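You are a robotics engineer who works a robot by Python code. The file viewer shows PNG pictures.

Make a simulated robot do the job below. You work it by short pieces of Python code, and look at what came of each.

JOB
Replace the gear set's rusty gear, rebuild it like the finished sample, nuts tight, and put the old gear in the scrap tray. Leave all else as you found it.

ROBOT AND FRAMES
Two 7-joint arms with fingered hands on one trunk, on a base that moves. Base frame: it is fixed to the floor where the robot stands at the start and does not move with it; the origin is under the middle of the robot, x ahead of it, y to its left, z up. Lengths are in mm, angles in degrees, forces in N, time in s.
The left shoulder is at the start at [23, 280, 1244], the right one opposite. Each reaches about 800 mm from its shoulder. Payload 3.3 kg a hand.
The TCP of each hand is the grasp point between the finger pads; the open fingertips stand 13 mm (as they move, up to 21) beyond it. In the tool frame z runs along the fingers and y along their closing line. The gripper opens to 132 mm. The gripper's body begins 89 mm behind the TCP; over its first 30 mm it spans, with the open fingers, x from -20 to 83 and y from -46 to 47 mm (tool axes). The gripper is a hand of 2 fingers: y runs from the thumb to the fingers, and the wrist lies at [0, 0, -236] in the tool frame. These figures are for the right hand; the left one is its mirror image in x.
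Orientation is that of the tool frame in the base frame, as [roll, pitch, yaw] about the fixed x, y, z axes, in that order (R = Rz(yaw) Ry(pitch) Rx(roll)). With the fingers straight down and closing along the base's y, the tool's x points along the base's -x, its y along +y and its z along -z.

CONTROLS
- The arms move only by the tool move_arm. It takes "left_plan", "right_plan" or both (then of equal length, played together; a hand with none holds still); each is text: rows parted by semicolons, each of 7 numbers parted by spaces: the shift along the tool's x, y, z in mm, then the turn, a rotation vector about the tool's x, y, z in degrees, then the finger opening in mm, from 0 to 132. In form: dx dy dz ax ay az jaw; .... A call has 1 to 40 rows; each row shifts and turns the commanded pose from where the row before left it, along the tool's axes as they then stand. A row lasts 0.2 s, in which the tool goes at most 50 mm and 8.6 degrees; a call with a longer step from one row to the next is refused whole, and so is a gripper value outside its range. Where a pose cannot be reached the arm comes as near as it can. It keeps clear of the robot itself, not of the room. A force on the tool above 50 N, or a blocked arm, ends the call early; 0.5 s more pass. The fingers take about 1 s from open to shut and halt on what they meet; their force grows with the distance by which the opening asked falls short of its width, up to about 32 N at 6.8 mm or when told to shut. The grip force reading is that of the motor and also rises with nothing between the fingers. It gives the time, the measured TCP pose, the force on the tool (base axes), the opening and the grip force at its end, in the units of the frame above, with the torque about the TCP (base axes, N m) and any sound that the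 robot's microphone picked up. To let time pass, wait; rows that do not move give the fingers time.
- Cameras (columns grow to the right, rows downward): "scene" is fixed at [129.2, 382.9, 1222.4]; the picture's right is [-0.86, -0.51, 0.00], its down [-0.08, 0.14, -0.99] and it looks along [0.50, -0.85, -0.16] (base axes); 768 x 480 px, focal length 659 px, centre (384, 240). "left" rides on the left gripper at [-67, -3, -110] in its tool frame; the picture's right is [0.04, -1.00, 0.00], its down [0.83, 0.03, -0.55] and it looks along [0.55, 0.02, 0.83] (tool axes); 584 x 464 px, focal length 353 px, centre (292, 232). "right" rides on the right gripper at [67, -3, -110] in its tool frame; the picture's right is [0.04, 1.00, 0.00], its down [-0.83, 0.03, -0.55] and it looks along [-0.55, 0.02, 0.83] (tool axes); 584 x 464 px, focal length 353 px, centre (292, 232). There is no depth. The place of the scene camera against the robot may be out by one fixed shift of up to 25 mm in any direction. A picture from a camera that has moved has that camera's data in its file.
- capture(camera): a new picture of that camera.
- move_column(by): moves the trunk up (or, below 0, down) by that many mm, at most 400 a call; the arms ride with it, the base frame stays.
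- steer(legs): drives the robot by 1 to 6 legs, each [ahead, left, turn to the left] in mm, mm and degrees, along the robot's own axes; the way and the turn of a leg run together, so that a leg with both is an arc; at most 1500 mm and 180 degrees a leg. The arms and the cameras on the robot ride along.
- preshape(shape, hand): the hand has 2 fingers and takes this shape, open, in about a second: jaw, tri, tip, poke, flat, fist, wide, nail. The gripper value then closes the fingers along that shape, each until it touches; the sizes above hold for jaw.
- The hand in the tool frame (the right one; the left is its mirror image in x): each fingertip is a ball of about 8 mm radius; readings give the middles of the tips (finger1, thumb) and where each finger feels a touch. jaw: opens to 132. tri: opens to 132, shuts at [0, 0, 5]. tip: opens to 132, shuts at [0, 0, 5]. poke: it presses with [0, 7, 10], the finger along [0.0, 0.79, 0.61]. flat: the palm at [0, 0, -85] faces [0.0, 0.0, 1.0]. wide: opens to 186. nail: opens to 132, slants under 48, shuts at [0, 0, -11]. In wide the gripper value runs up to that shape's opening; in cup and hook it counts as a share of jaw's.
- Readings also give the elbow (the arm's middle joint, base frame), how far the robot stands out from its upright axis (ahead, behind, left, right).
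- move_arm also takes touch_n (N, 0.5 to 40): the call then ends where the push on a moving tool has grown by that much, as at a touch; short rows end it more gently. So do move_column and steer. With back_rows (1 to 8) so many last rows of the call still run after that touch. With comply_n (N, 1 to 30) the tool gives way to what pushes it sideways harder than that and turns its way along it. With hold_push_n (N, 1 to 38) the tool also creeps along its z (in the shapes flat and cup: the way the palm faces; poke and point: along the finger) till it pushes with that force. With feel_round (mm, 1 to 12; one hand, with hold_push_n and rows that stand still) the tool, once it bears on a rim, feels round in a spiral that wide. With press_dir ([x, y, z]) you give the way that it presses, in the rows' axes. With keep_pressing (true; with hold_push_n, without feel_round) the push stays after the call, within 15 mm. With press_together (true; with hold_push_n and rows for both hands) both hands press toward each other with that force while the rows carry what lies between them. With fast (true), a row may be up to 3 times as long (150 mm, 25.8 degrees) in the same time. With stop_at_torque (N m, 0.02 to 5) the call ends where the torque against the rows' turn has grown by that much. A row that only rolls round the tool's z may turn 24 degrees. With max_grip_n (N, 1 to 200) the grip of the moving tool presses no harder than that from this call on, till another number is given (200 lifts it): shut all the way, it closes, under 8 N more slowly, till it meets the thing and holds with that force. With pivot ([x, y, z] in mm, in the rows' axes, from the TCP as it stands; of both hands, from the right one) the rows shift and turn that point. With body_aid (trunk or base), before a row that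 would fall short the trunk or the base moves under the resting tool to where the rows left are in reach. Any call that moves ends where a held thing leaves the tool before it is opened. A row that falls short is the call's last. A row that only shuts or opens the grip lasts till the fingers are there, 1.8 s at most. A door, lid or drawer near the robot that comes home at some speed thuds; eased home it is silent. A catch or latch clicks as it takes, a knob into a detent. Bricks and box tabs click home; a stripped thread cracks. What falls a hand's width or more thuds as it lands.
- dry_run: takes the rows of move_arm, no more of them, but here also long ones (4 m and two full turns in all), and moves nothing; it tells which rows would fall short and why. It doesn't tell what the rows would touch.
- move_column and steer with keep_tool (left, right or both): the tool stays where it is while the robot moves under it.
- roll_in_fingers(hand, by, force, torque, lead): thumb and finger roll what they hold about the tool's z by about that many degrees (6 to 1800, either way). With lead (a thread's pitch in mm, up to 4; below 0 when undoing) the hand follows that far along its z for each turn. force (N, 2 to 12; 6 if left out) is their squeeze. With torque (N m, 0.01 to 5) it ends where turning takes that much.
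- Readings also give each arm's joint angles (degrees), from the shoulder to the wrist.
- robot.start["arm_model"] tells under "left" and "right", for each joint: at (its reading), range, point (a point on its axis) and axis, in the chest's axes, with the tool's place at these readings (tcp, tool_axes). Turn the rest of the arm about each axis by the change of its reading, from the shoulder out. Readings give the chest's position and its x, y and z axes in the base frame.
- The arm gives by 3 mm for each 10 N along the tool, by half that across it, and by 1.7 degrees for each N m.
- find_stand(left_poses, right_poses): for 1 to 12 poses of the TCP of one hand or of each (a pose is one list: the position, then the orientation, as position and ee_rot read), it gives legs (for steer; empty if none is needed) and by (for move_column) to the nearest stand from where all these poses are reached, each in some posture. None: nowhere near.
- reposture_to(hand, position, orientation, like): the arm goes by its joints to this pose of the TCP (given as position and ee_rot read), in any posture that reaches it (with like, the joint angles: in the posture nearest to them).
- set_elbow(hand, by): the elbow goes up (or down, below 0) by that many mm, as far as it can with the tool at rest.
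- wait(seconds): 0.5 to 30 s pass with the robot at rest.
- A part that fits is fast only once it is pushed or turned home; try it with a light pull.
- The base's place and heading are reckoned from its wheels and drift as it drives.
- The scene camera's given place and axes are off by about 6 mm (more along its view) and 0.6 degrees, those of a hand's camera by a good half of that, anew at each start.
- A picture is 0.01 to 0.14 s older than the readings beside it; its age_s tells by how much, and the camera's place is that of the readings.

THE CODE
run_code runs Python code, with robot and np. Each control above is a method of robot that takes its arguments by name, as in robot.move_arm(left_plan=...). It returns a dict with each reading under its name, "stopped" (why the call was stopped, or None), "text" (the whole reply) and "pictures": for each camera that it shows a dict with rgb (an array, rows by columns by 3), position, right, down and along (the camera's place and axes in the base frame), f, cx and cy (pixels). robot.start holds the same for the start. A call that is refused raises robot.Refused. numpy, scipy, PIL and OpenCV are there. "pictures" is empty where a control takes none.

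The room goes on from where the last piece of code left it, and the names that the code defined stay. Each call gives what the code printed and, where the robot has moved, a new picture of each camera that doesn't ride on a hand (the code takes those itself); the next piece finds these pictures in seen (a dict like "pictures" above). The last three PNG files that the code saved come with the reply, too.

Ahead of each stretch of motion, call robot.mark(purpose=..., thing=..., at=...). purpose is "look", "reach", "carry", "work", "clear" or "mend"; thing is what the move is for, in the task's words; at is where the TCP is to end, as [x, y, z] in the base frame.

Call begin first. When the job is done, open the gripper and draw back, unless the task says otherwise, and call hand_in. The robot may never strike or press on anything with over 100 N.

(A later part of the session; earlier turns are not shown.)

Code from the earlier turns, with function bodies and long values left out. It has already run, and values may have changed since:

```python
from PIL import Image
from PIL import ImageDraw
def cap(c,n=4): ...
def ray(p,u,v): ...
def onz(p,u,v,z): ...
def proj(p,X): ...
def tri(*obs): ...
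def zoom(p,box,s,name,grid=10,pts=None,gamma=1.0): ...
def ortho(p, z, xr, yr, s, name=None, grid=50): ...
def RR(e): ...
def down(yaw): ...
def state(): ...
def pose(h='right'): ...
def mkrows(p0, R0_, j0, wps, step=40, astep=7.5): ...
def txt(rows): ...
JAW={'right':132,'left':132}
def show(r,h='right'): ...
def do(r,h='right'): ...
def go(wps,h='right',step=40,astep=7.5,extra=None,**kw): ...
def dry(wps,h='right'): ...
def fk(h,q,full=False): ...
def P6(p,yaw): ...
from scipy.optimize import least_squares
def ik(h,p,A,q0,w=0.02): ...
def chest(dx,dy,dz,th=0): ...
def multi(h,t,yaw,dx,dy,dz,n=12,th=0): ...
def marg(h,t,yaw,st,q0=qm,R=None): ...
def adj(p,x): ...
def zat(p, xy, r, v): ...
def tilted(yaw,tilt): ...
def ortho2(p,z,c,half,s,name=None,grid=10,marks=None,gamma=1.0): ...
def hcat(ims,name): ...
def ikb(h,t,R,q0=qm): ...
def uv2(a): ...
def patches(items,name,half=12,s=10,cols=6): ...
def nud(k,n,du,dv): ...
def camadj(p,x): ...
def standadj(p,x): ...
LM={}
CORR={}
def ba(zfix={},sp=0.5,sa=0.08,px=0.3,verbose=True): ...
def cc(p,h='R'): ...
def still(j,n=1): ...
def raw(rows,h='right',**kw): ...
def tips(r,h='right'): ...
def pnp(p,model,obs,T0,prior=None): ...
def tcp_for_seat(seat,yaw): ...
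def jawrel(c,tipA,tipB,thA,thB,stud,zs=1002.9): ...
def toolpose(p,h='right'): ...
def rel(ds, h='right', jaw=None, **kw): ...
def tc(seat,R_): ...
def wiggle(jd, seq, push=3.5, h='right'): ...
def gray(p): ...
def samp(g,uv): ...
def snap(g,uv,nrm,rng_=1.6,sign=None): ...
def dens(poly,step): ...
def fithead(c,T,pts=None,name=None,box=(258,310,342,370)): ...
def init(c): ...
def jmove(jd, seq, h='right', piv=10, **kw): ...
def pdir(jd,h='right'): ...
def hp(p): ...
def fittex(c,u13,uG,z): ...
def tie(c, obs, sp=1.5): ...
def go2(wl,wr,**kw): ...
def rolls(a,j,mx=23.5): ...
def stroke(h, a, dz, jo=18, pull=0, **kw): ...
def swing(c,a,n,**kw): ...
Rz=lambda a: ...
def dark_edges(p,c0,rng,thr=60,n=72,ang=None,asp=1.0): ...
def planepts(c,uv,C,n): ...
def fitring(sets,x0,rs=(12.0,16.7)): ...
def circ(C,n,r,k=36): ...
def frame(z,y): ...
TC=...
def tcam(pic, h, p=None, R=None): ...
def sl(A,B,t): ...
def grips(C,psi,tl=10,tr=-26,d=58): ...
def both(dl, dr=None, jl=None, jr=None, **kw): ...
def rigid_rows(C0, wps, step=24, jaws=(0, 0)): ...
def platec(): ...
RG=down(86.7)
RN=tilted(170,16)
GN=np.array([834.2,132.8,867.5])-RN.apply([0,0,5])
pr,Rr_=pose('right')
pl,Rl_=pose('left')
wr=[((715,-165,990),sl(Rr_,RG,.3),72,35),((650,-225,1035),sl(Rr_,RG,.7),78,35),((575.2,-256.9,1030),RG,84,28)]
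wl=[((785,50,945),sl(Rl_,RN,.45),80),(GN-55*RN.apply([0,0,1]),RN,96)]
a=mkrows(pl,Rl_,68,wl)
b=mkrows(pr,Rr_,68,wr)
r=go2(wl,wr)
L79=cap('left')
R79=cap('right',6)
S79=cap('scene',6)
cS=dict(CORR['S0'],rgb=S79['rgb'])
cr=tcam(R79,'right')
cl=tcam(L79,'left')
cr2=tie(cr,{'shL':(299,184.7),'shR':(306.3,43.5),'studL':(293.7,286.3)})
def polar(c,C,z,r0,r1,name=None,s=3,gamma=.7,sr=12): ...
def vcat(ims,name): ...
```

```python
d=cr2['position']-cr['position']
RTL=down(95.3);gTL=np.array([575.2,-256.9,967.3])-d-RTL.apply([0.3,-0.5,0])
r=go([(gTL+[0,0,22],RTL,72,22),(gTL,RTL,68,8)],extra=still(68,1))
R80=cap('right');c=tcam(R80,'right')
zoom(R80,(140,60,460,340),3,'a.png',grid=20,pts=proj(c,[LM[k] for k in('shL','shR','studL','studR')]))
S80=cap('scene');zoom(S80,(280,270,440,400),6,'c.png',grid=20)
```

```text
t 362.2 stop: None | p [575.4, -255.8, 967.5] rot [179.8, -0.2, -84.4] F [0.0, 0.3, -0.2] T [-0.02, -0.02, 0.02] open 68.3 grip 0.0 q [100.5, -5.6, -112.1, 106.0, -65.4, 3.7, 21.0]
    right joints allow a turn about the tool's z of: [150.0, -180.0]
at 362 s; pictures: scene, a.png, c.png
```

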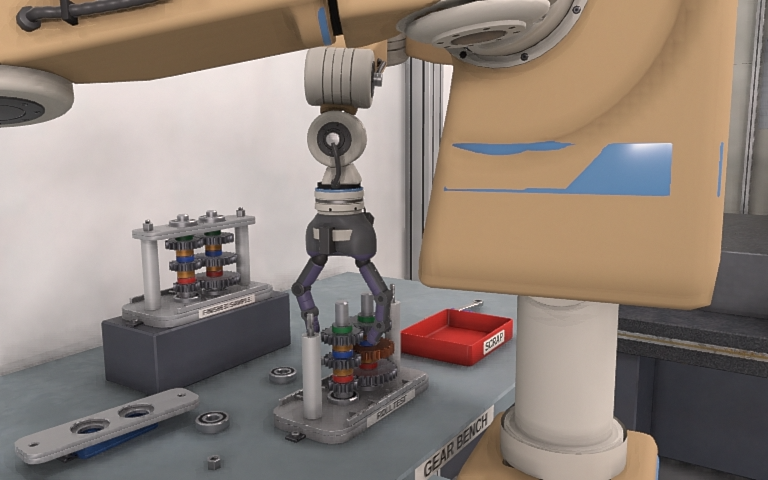

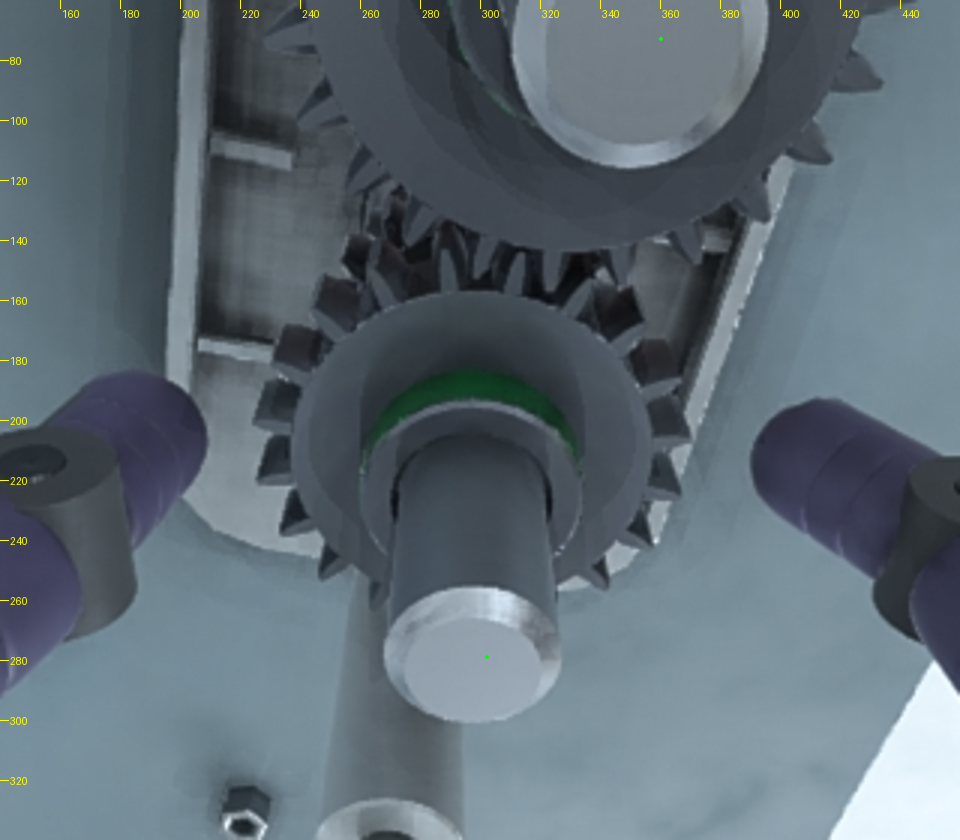

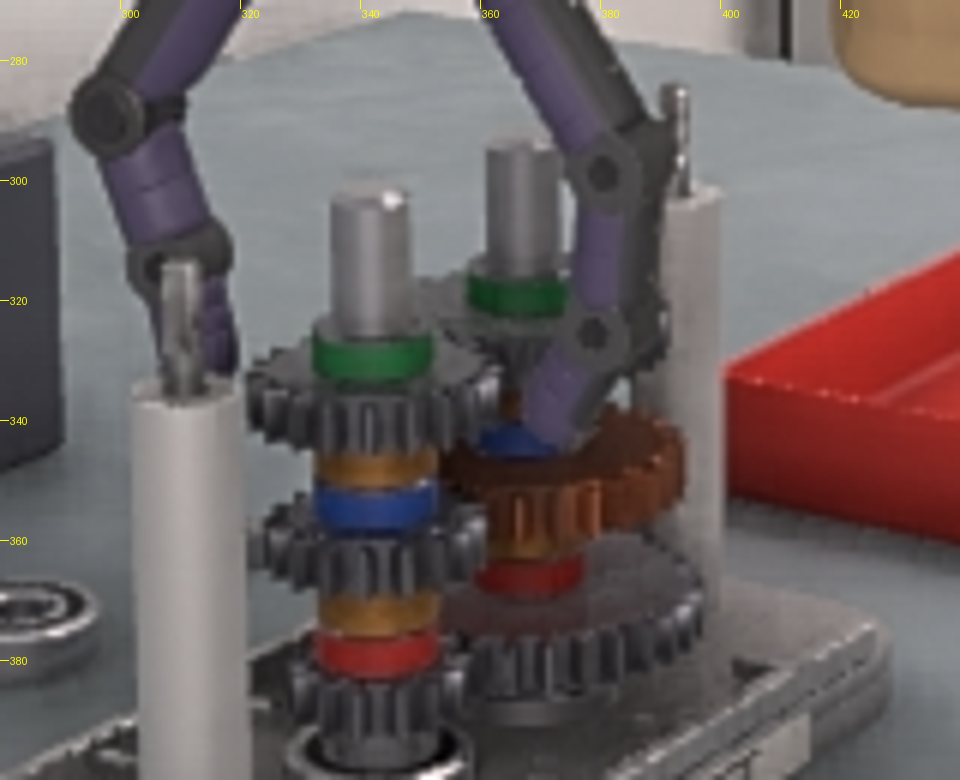

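```python
def extfit(c,r_,umin,umax,vmin=None,vmax=None,x0=(0,0,0),n=(0,0,1.)):
    def f(x):
        uv=proj(c,circ(np.array(x),np.array(n,float),r_,360));res=[uv[:,0].min()-umin,uv[:,0].max()-umax]
        if vmin is not None: res.append(uv[:,1].min()-vmin)
        if vmax is not None: res.append(uv[:,1].max()-vmax)
        return res
    s=least_squares(f,np.array(x0,float)+.01,diff_step=None);print('centre',s.x.round(2),'res',np.round(s.fun,1));return s.x
g=extfit(TC['right'],22.0,238,357.5,157)
t_=extfit(TC['right'],8.0,268,327,255.5,None,(0,0,-34))
```

```text
centre [ 0.96 -0.87  0.84] res [0. 0. 0.]
centre [  3.93  -1.08 -38.89] res [-0. -0. -0.]
at 362 s; pictures: none, as the robot has not moved
```

```python
r=raw([[0.5,-0.4,1.0,0,0,0,62]]+still(0,3),max_grip_n=18);tips(r)
TLgrip=pose('right');R81=cap('right')
zoom(R81,(140,60,460,340),3,'a.png',grid=20)
if 42<r['right_opening']<56:
    robot.mark(purpose='carry',thing='top left gear',at=[715,-550,872])
    r=rel([([0,0,10],2),([0,0,50],5)],touch_n=7);tips(r)
TLup=pose('right');R82=cap('right');S82=cap('scene')
zoom(R82,(140,0,460,340),3,'b.png',grid=20);zoom(S82,(280,240,440,400),6,'c.png',grid=20)
```

```text
t 363.9 stop: None | p [575.3, -256.0, 966.4] rot [179.8, -0.2, -84.4] F [0.4, 0.2, 0.3] T [0.02, 0.03, 0.02] open 46.9 grip 17.9 q [100.3, -5.6, -112.3, 105.8, -65.2, 3.5, 20.9]
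    right joints allow a turn about the tool's z of: [150.0, -180.0]
{'right_fingertips': [[0.5, 31.5, 4.5], [0.7, -30.7, 3.3]], 'right_touch': [[-0.7, 27.8, 4.7], [-0.9, -27.6, 3.9]]}
t 366.8 stop: None | p [574.5, -255.6, 1025.1] rot [179.8, -0.2, -84.4] F [0.4, 0.6, -1.4] T [0.02, 0.04, 0.01] open 46.8 grip 17.7 q [108.5, -3.6, -106.0, 109.6, -68.0, 11.6, 23.5]
    right joints allow a turn about the tool's z of: [150.0, -200.0]
{'right_fingertips': [[0.5, 31.5, 4.5], [0.7, -30.7, 3.3]], 'right_touch': [[-0.5, 26.9, 5.4], [-0.2, -26.2, 4.0]]}
at 367 s; pictures: scene, a.png, b.png, c.png
```

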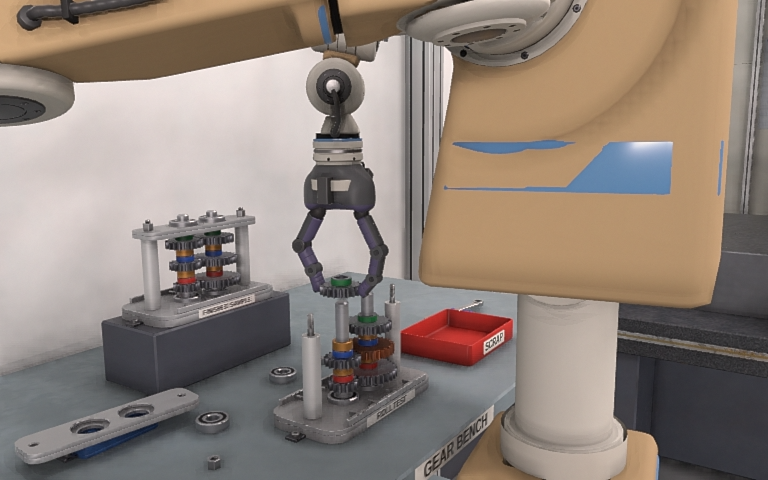

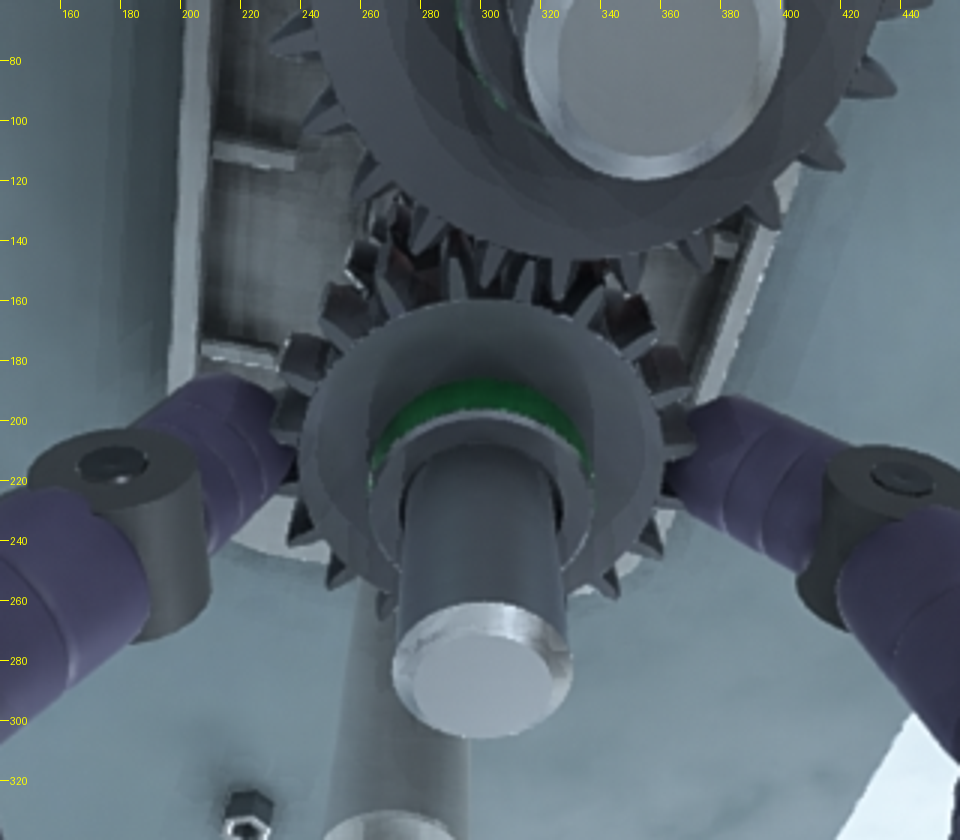

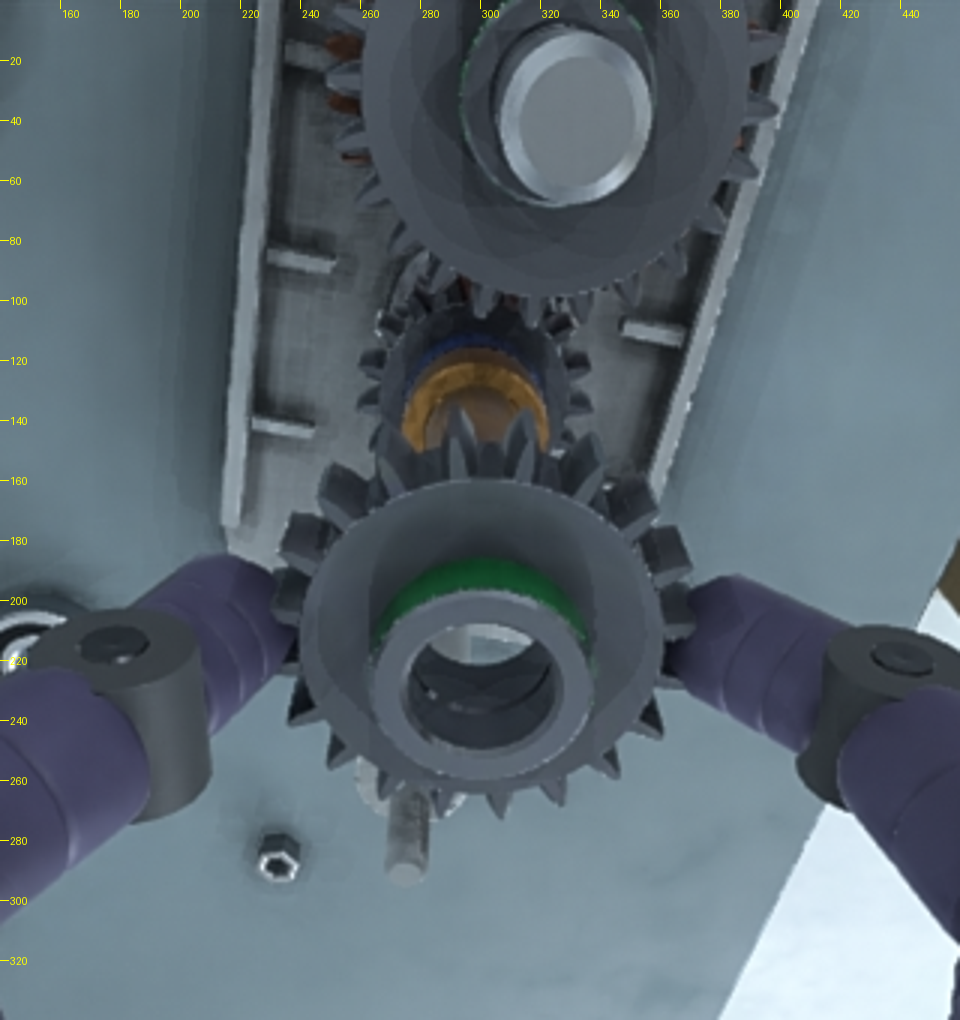

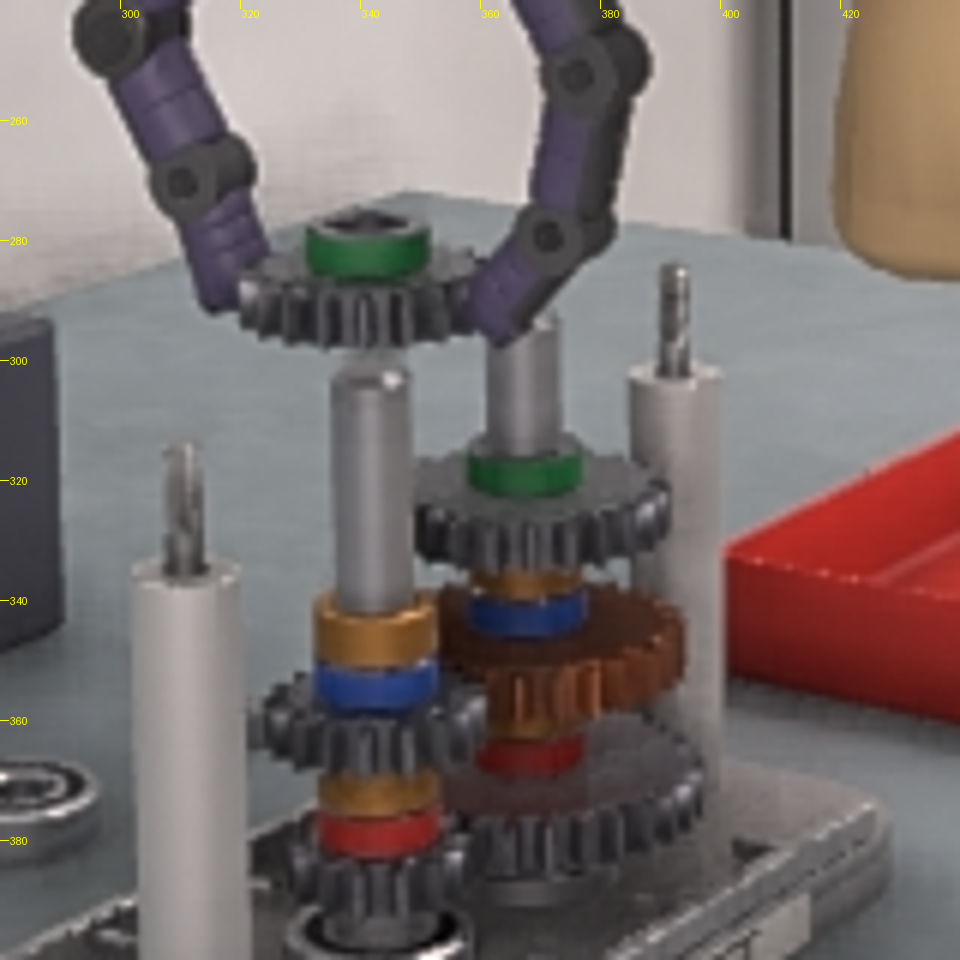

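```python
TLp=np.array([712,-232,873.5]);robot.mark(purpose='carry',thing='top left gear',at=TLp.tolist())
r=go([((610,-252,1030),RTL,0,20),((680,-238,1015),RTL,0,35),((710,-232,960),RTL,0,38),(TLp+[0,0,11],RTL,0,30)])
if r['stopped'] is None: r=rel([([0,0,-6],1),([0,0,-9],4)],touch_n=3);tips(r)
TLpark=pose('right');R83=cap('right');S83=cap('scene')
zoom(R83,(140,60,460,340),3,'b.png',grid=20);zoom(S83,(180,320,340,440),6,'c.png',grid=20)
```

```text
t 369.9 stop: None | p [714.3, -234.3, 885.1] rot [180.0, 0.3, -84.8] F [0.1, -0.5, -2.1] T [0.0, -0.03, -0.01] open 46.7 grip 18.0 q [85.4, -15.5, -124.7, 50.1, -59.8, 16.7, -17.3]
    right joints allow a turn about the tool's z of: [230.0, -50.0]
t 371.6 stop: stopped in row 5 (right hand): the force on the tool changed by as much as was asked; the commanded pose now lies on the row's line, as far along as the tool got | p [713.9, -233.0, 875.2] rot [179.9, 0.3, -84.8] F [0.1, -0.7, -2.1] T [0.0, 0.01, 0.01] open 46.4 grip 18.3 q [81.6, -17.0, -123.7, 44.0, -61.1, 15.5, -21.3]
    right joints allow a turn about the tool's z of: [20.0, -10.0] / stopped in row 5 (right hand): the force on the tool changed by as much as was asked; the commanded pose now lies on the row's line, as far along as the tool got
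{'right_fingertips': [[0.5, 31.5, 4.5], [0.7, -30.7, 3.3]], 'right_touch': [[0.4, 27.3, 4.8], [0.5, -27.2, 4.0]]}
at 372 s; pictures: scene, b.png, c.png
```

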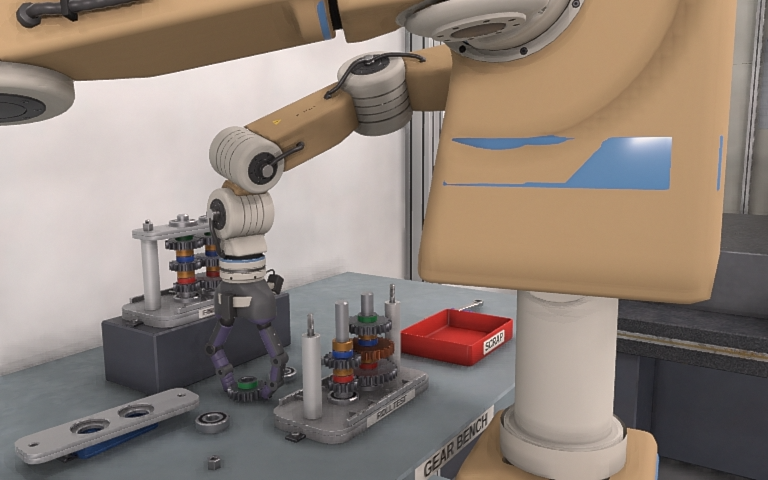

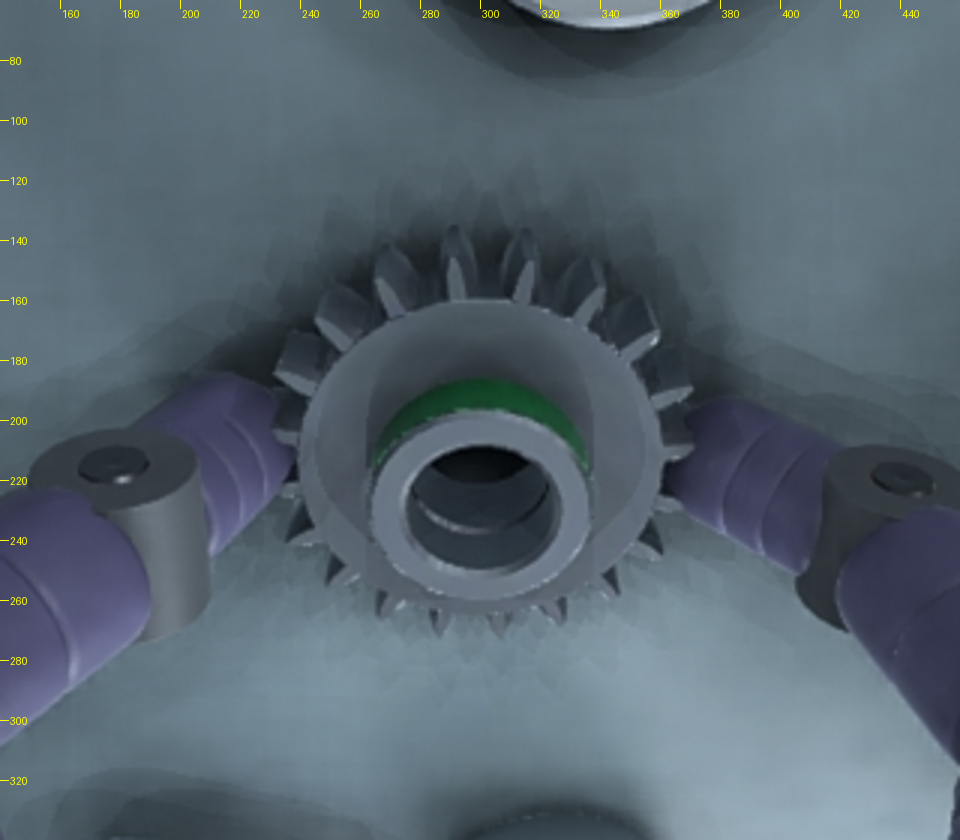

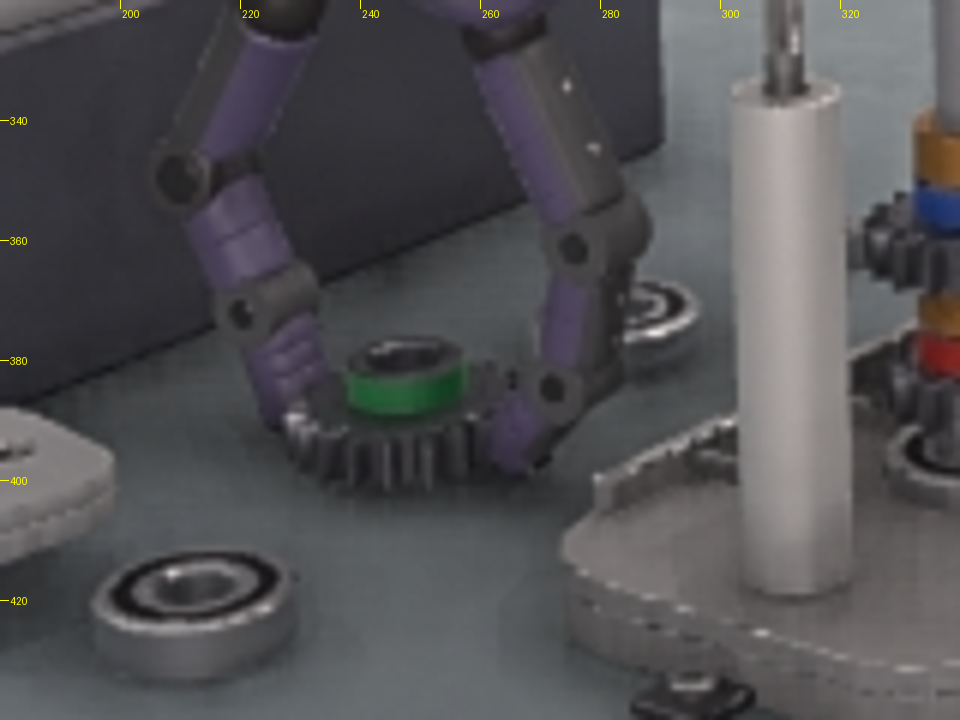

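```python
c=tcam(R82,'right',*TLup);c=tie(c,{'shR':(331.8,39.5),'studL':(275,290.5)})
im1=polar(c,LM['shR'],967,22,36,s=4)
robot.mark(purpose='clear',thing='top left gear',at=[713,-236,910])
r=raw(still(64,2)+[[0,0,-10,0,0,0,66]])
robot.mark(purpose='reach',thing='top right gear',at=[572,-312,966.5])
RTR=down(86.6)
r=go([((705,-245,975),down(93),72,35),((655,-280,1030),down(90),76,35),((572.1,-311.8,1024),RTR,82,28)])
R84=cap('right',6);c=tcam(R84,'right')
zoom(R84,(140,0,460,340),3,'b.png',grid=20,pts=proj(c,[LM[k] for k in('shL','shR','studL','studR')]))
vcat([im1,polar(c,LM['shR'],967,22,36,s=4)],'a.png')
```

```text
tie [-0.02  0.62 -0.74] res [ 0.2  0.1 -0.3 -0.1]
t 374.0 stop: None | p [714.1, -231.2, 883.7] rot [180.0, 0.3, -84.8] F [0.2, 0.6, -0.3] T [0.01, 0.0, 0.0] open 65.4 grip 0.0 q [83.1, -16.1, -122.4, 46.3, -62.0, 15.0, -20.7]
    right joints allow a turn about the tool's z of: [110.0, -40.0]
t 376.5 stop: None | p [569.9, -313.4, 1023.6] rot [-180.0, -0.3, -93.4] F [-0.3, 0.0, -0.2] T [-0.01, 0.03, 0.02] open 79.8 grip 0.0 q [107.5, 7.3, -104.6, 122.9, -70.9, 7.6, 34.3]
    right joints allow a turn about the tool's z of: [140.0, -210.0]
at 376 s; pictures: scene, b.png, a.png
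```

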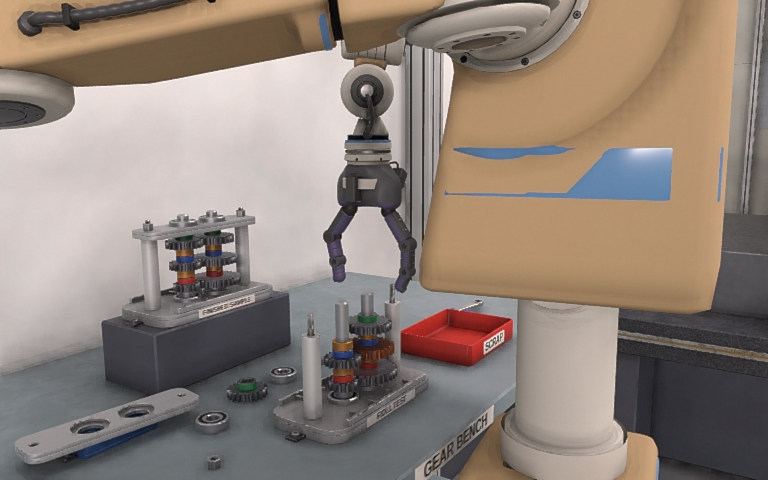

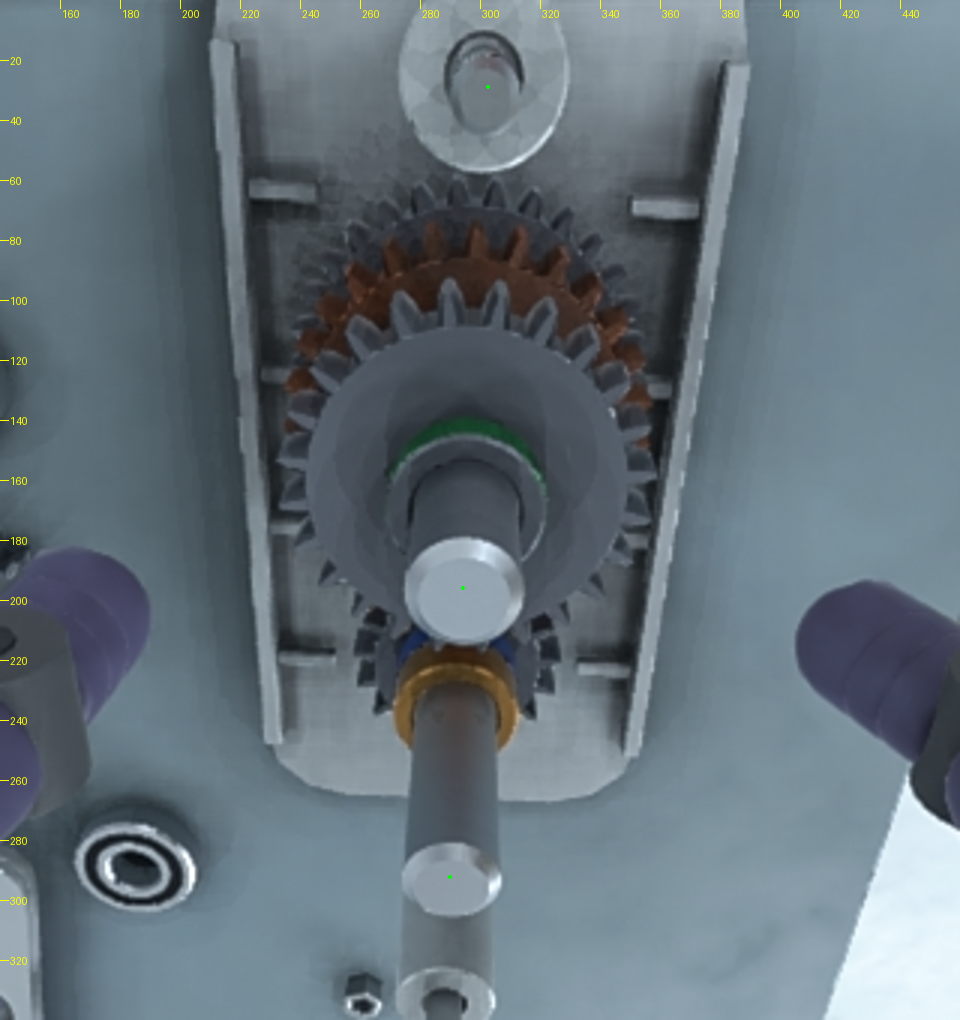

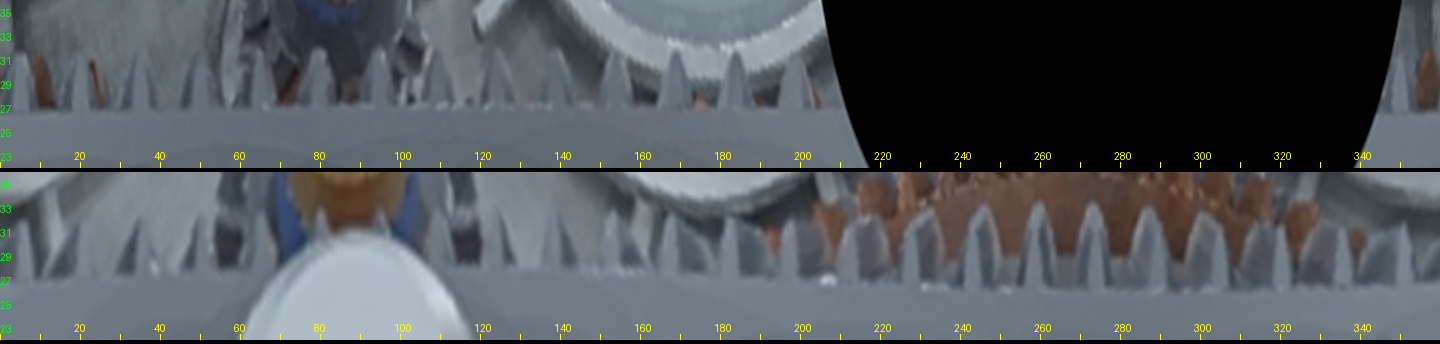

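```python
g=extfit(TC['right'],27.0,242,349,108.5,None,(0,0,55))
c=tie(tcam(R84,'right'),{'shR':(294.8,198),'shL':(290.3,294.3),'studR':(301.5,32)});d=c['position']-tcam(R84,'right')['position']
p,R=pose('right');print(R.inv().apply(np.array([572.1,-311.8,966.8])-p-d))
tg=np.array([572.1,-311.8,966.8])-d-R.apply([0.3,-0.3,0.8])
r=go([(tg+[0,0,20],RTR,80,20),(tg,RTR,76,8)],extra=still(76,1))
R85=cap('right');zoom(R85,(140,60,460,340),3,'a.png',grid=20)
```

```text
centre [-2.55 -1.79 56.43] res [0. 0. 0.]
tie [-0.12 -0.86 -0.45] res [-0.6  0.2 -0.5 -0.2  0.8 -0. ]
[-2.89  -2.17  56.339]
t 378.6 stop: None | p [573.1, -310.2, 967.7] rot [-179.8, 0.2, -93.3] F [0.3, 0.4, -0.3] T [-0.01, 0.02, -0.01] open 75.6 grip 0.1 q [99.3, 5.4, -110.4, 118.0, -68.5, -1.5, 30.3]
    right joints allow a turn about the tool's z of: [140.0, -210.0]
at 379 s; pictures: scene, a.png
```

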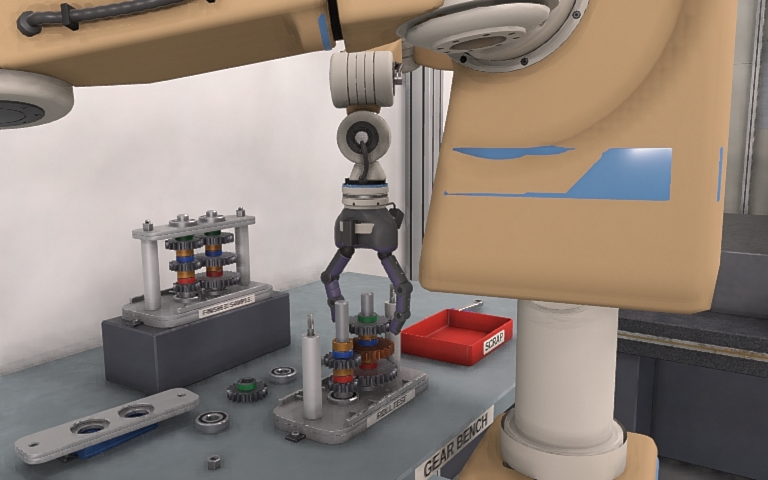

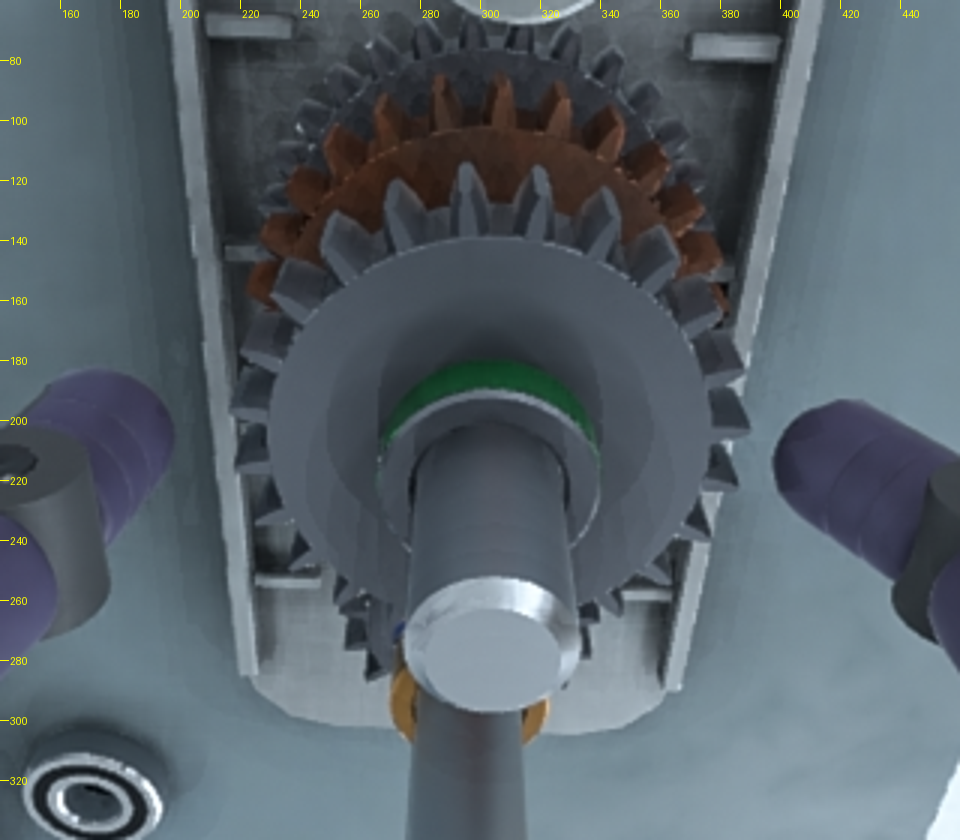

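```python
g=extfit(TC['right'],27.0,229.7,376.7,138.8)
e=g-np.array([0.3,-0.1,0.6])
r=raw([list(e)+[0,0,0,72]]+still(0,3));tips(r)
TRgrip=pose('right');R86=cap('right')
zoom(R86,(140,60,460,340),3,'a.png',grid=20)
if 52<r['right_opening']<66:
    robot.mark(purpose='carry',thing='top right gear',at=[712,-460,875])
    r=rel([([0,0,10],2),([0,0,50],5)],touch_n=7);tips(r)
TRup=pose('right');R87=cap('right');S87=cap('scene')
zoom(R87,(140,0,460,340),3,'b.png',grid=20);zoom(S87,(280,240,440,400),6,'c.png',grid=20)
```

```text
centre [2.03 1.04 1.56] res [-0. -0.  0.]
t 380.1 stop: None | p [571.5, -311.5, 965.9] rot [-179.8, 0.2, -93.3] F [0.1, 0.1, 0.0] T [0.02, 0.04, 0.0] open 56.1 grip 17.9 q [99.5, 5.2, -111.7, 118.2, -67.2, -1.9, 30.5]
    right joints allow a turn about the tool's z of: [140.0, -210.0]
{'right_fingertips': [[-0.3, 36.9, 4.7], [0.2, -36.8, 4.4]], 'right_touch': [[0.0, 32.7, 5.2], [-0.7, -31.4, 3.7]]}
t 383.0 stop: None | p [572.6, -311.9, 1027.5] rot [-179.8, 0.2, -93.3] F [-0.1, 0.5, -2.5] T [0.02, 0.0, 0.01] open 56.1 grip 18.5 q [107.7, 7.6, -104.4, 122.6, -70.6, 7.7, 33.8]
    right joints allow a turn about the tool's z of: [140.0, -210.0]
{'right_fingertips': [[-0.3, 36.9, 4.7], [0.2, -36.8, 4.4]], 'right_touch': [[0.2, 32.1, 4.7], [-0.8, -31.6, 4.4]]}
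at 383 s; pictures: scene, a.png, b.png, c.png
```

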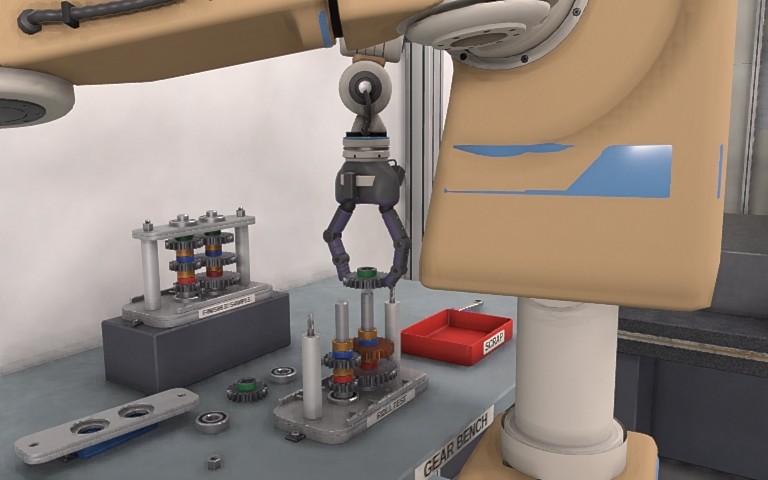

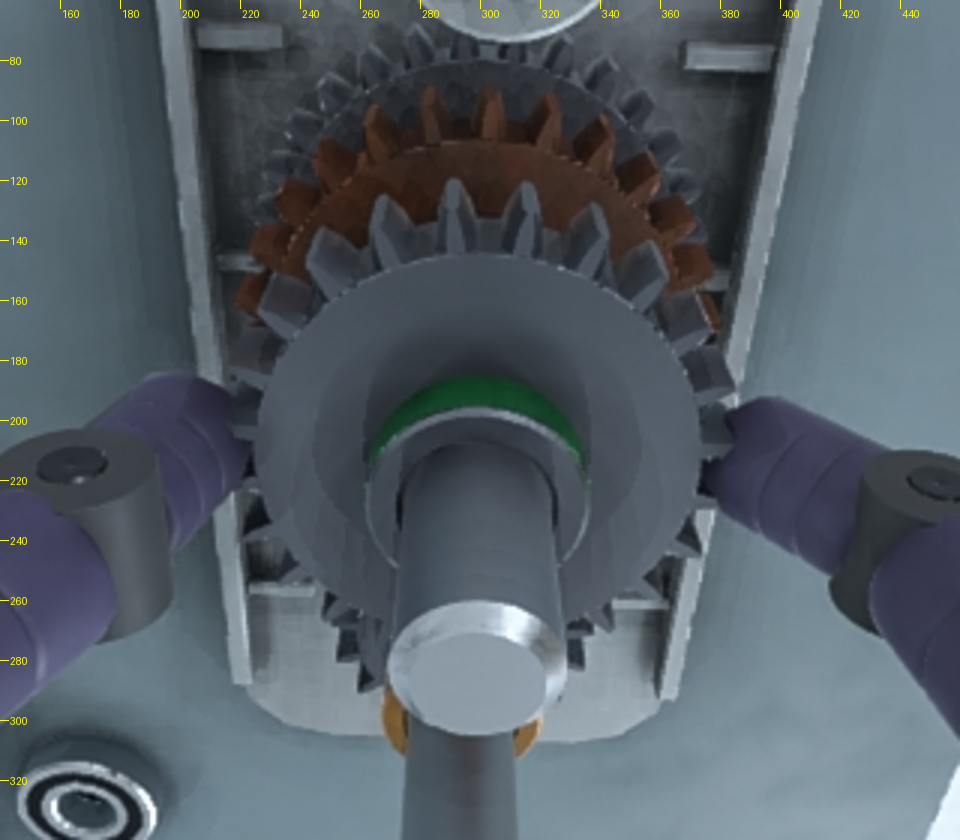

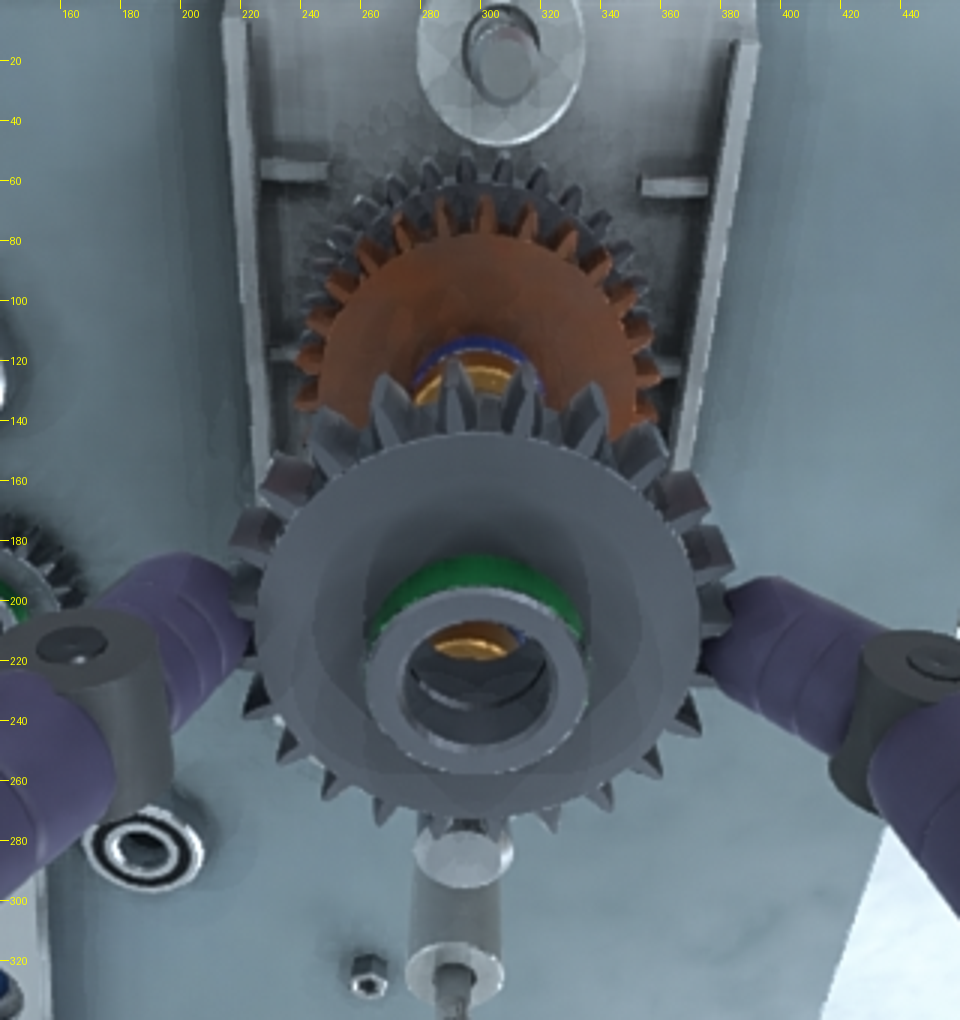

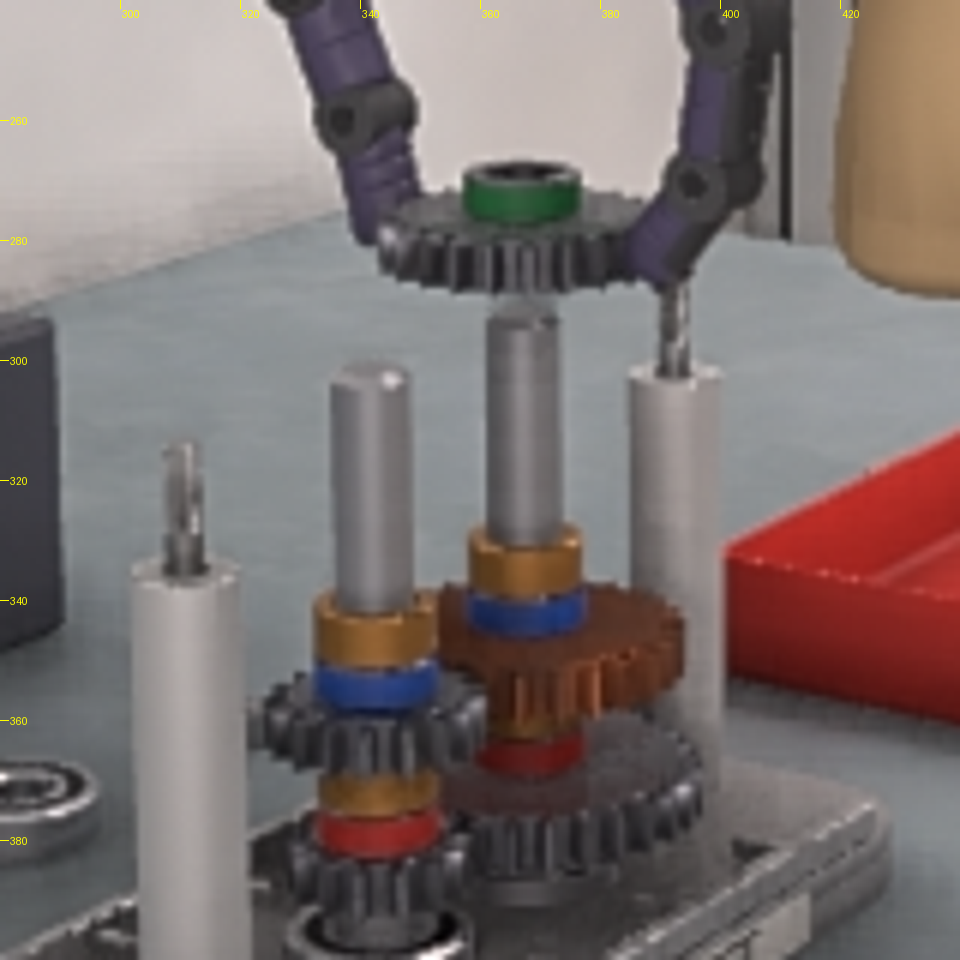

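```python
TRp=np.array([712,-458,874.5])
r=go([((600,-330,1032),RTR,0,20),((675,-410,1015),RTR,0,38),((709,-455,955),RTR,0,38),(TRp+[0,0,11],RTR,0,30)])
if r['stopped'] is None: r=rel([([0,0,-6],1),([0,0,-9],4)],touch_n=3);tips(r)
TRpark=pose('right');R88=cap('right')
zoom(R88,(0,0,584,464),1.6,'b.png',grid=50)
```

```text
t 386.4 stop: None | p [711.2, -458.3, 885.6] rot [-179.9, 0.0, -93.3] F [0.2, 0.8, -3.5] T [0.0, 0.02, -0.06] open 55.7 grip 18.0 q [91.5, 27.7, -123.5, 91.1, -57.0, 0.0, -17.2]
    right joints allow a turn about the tool's z of: [200.0, -160.0]
t 388.1 stop: stopped in row 5 (right hand): the force on the tool changed by as much as was asked; the commanded pose now lies on the row's line, as far along as the tool got | p [712.5, -458.1, 874.3] rot [-180.0, 0.0, -93.3] F [0.0, -0.7, -2.4] T [-0.02, 0.05, 0.02] open 55.7 grip 18.1 q [89.8, 27.1, -123.7, 89.3, -56.0, -0.3, -18.1]
    right joints allow a turn about the tool's z of: [200.0, -160.0] / stopped in row 5 (right hand): the force on the tool changed by as much as was asked; the commanded pose now lies on the row's line, as far along as the tool got
{'right_fingertips': [[0.9, 34.7, 4.4], [0.2, -36.8, 4.4]], 'right_touch': [[0.2, 31.5, 5.7], [0.7, -32.5, 3.5]]}
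at 388 s; pictures: scene, b.png
```

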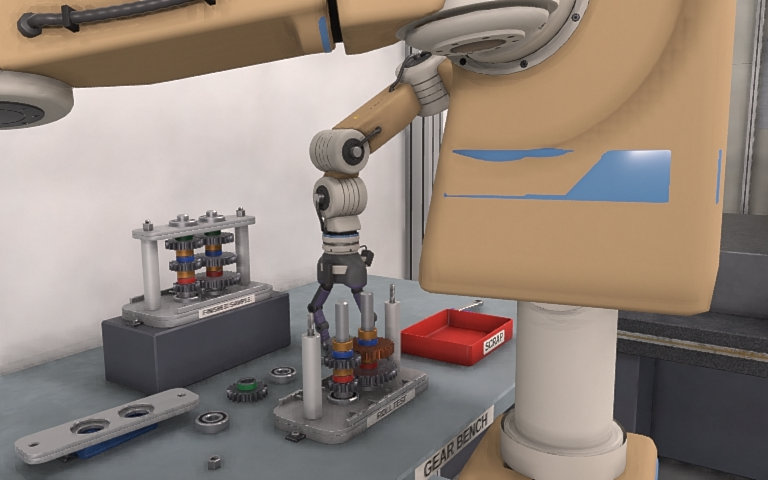

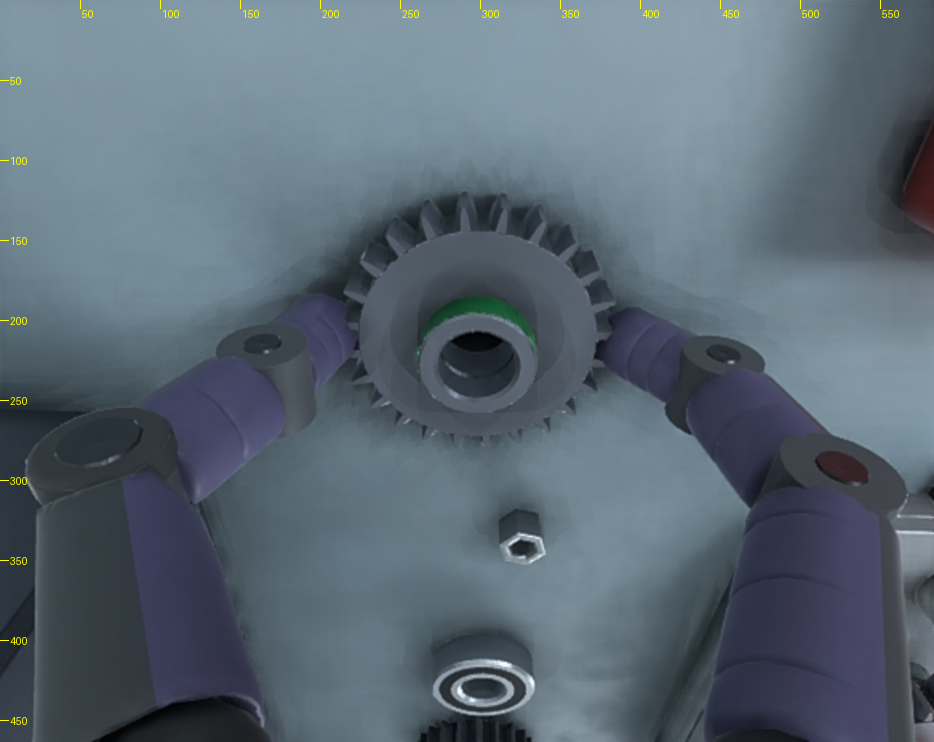

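```python
robot.mark(purpose='clear',thing='top right gear',at=[712,-458,885])
r=raw(still(72,2)+[[0,0,-10,0,0,0,74]])
robot.mark(purpose='reach',thing='upper brass spacer of the right shaft',at=[572,-312,956])
r=go([((705,-445,965),RTR,66,35),((655,-380,1030),RTR,56,38),((580,-316,1030),RTR,48,30),((572.1,-311.8,1015),RTR,46,15),((572.1,-311.8,978),RTR,44,20)],extra=still(44,1))
R89=cap('right',6);c=tcam(R89,'right')
zoom(R89,(180,60,420,340),3.5,'b.png',grid=20,pts=proj(c,[LM[k] for k in('shL','shR','studL','studR')]))
vcat([polar(c,LM['shR'],935,26,40,s=4),polar(c,LM['shL'],935,14,28,s=4)],'a.png')
```

```text
t 389.7 stop: None | p [711.7, -457.3, 884.7] rot [-179.8, 0.1, -93.3] F [-0.4, -0.2, -0.1] T [-0.03, 0.0, 0.01] open 73.0 grip 0.1 q [91.1, 27.7, -123.2, 90.7, -57.0, -0.1, -17.5]
    right joints allow a turn about the tool's z of: [200.0, -160.0]
t 393.6 stop: None | p [572.5, -311.7, 977.9] rot [179.6, -0.2, -93.4] F [-0.3, -0.6, -0.4] T [0.01, -0.03, 0.01] open 42.0 grip 0.1 q [102.2, 5.4, -110.8, 118.8, -67.2, 1.3, 31.2]
    right joints allow a turn about the tool's z of: [140.0, -210.0]
at 394 s; pictures: scene, b.png, a.png
```

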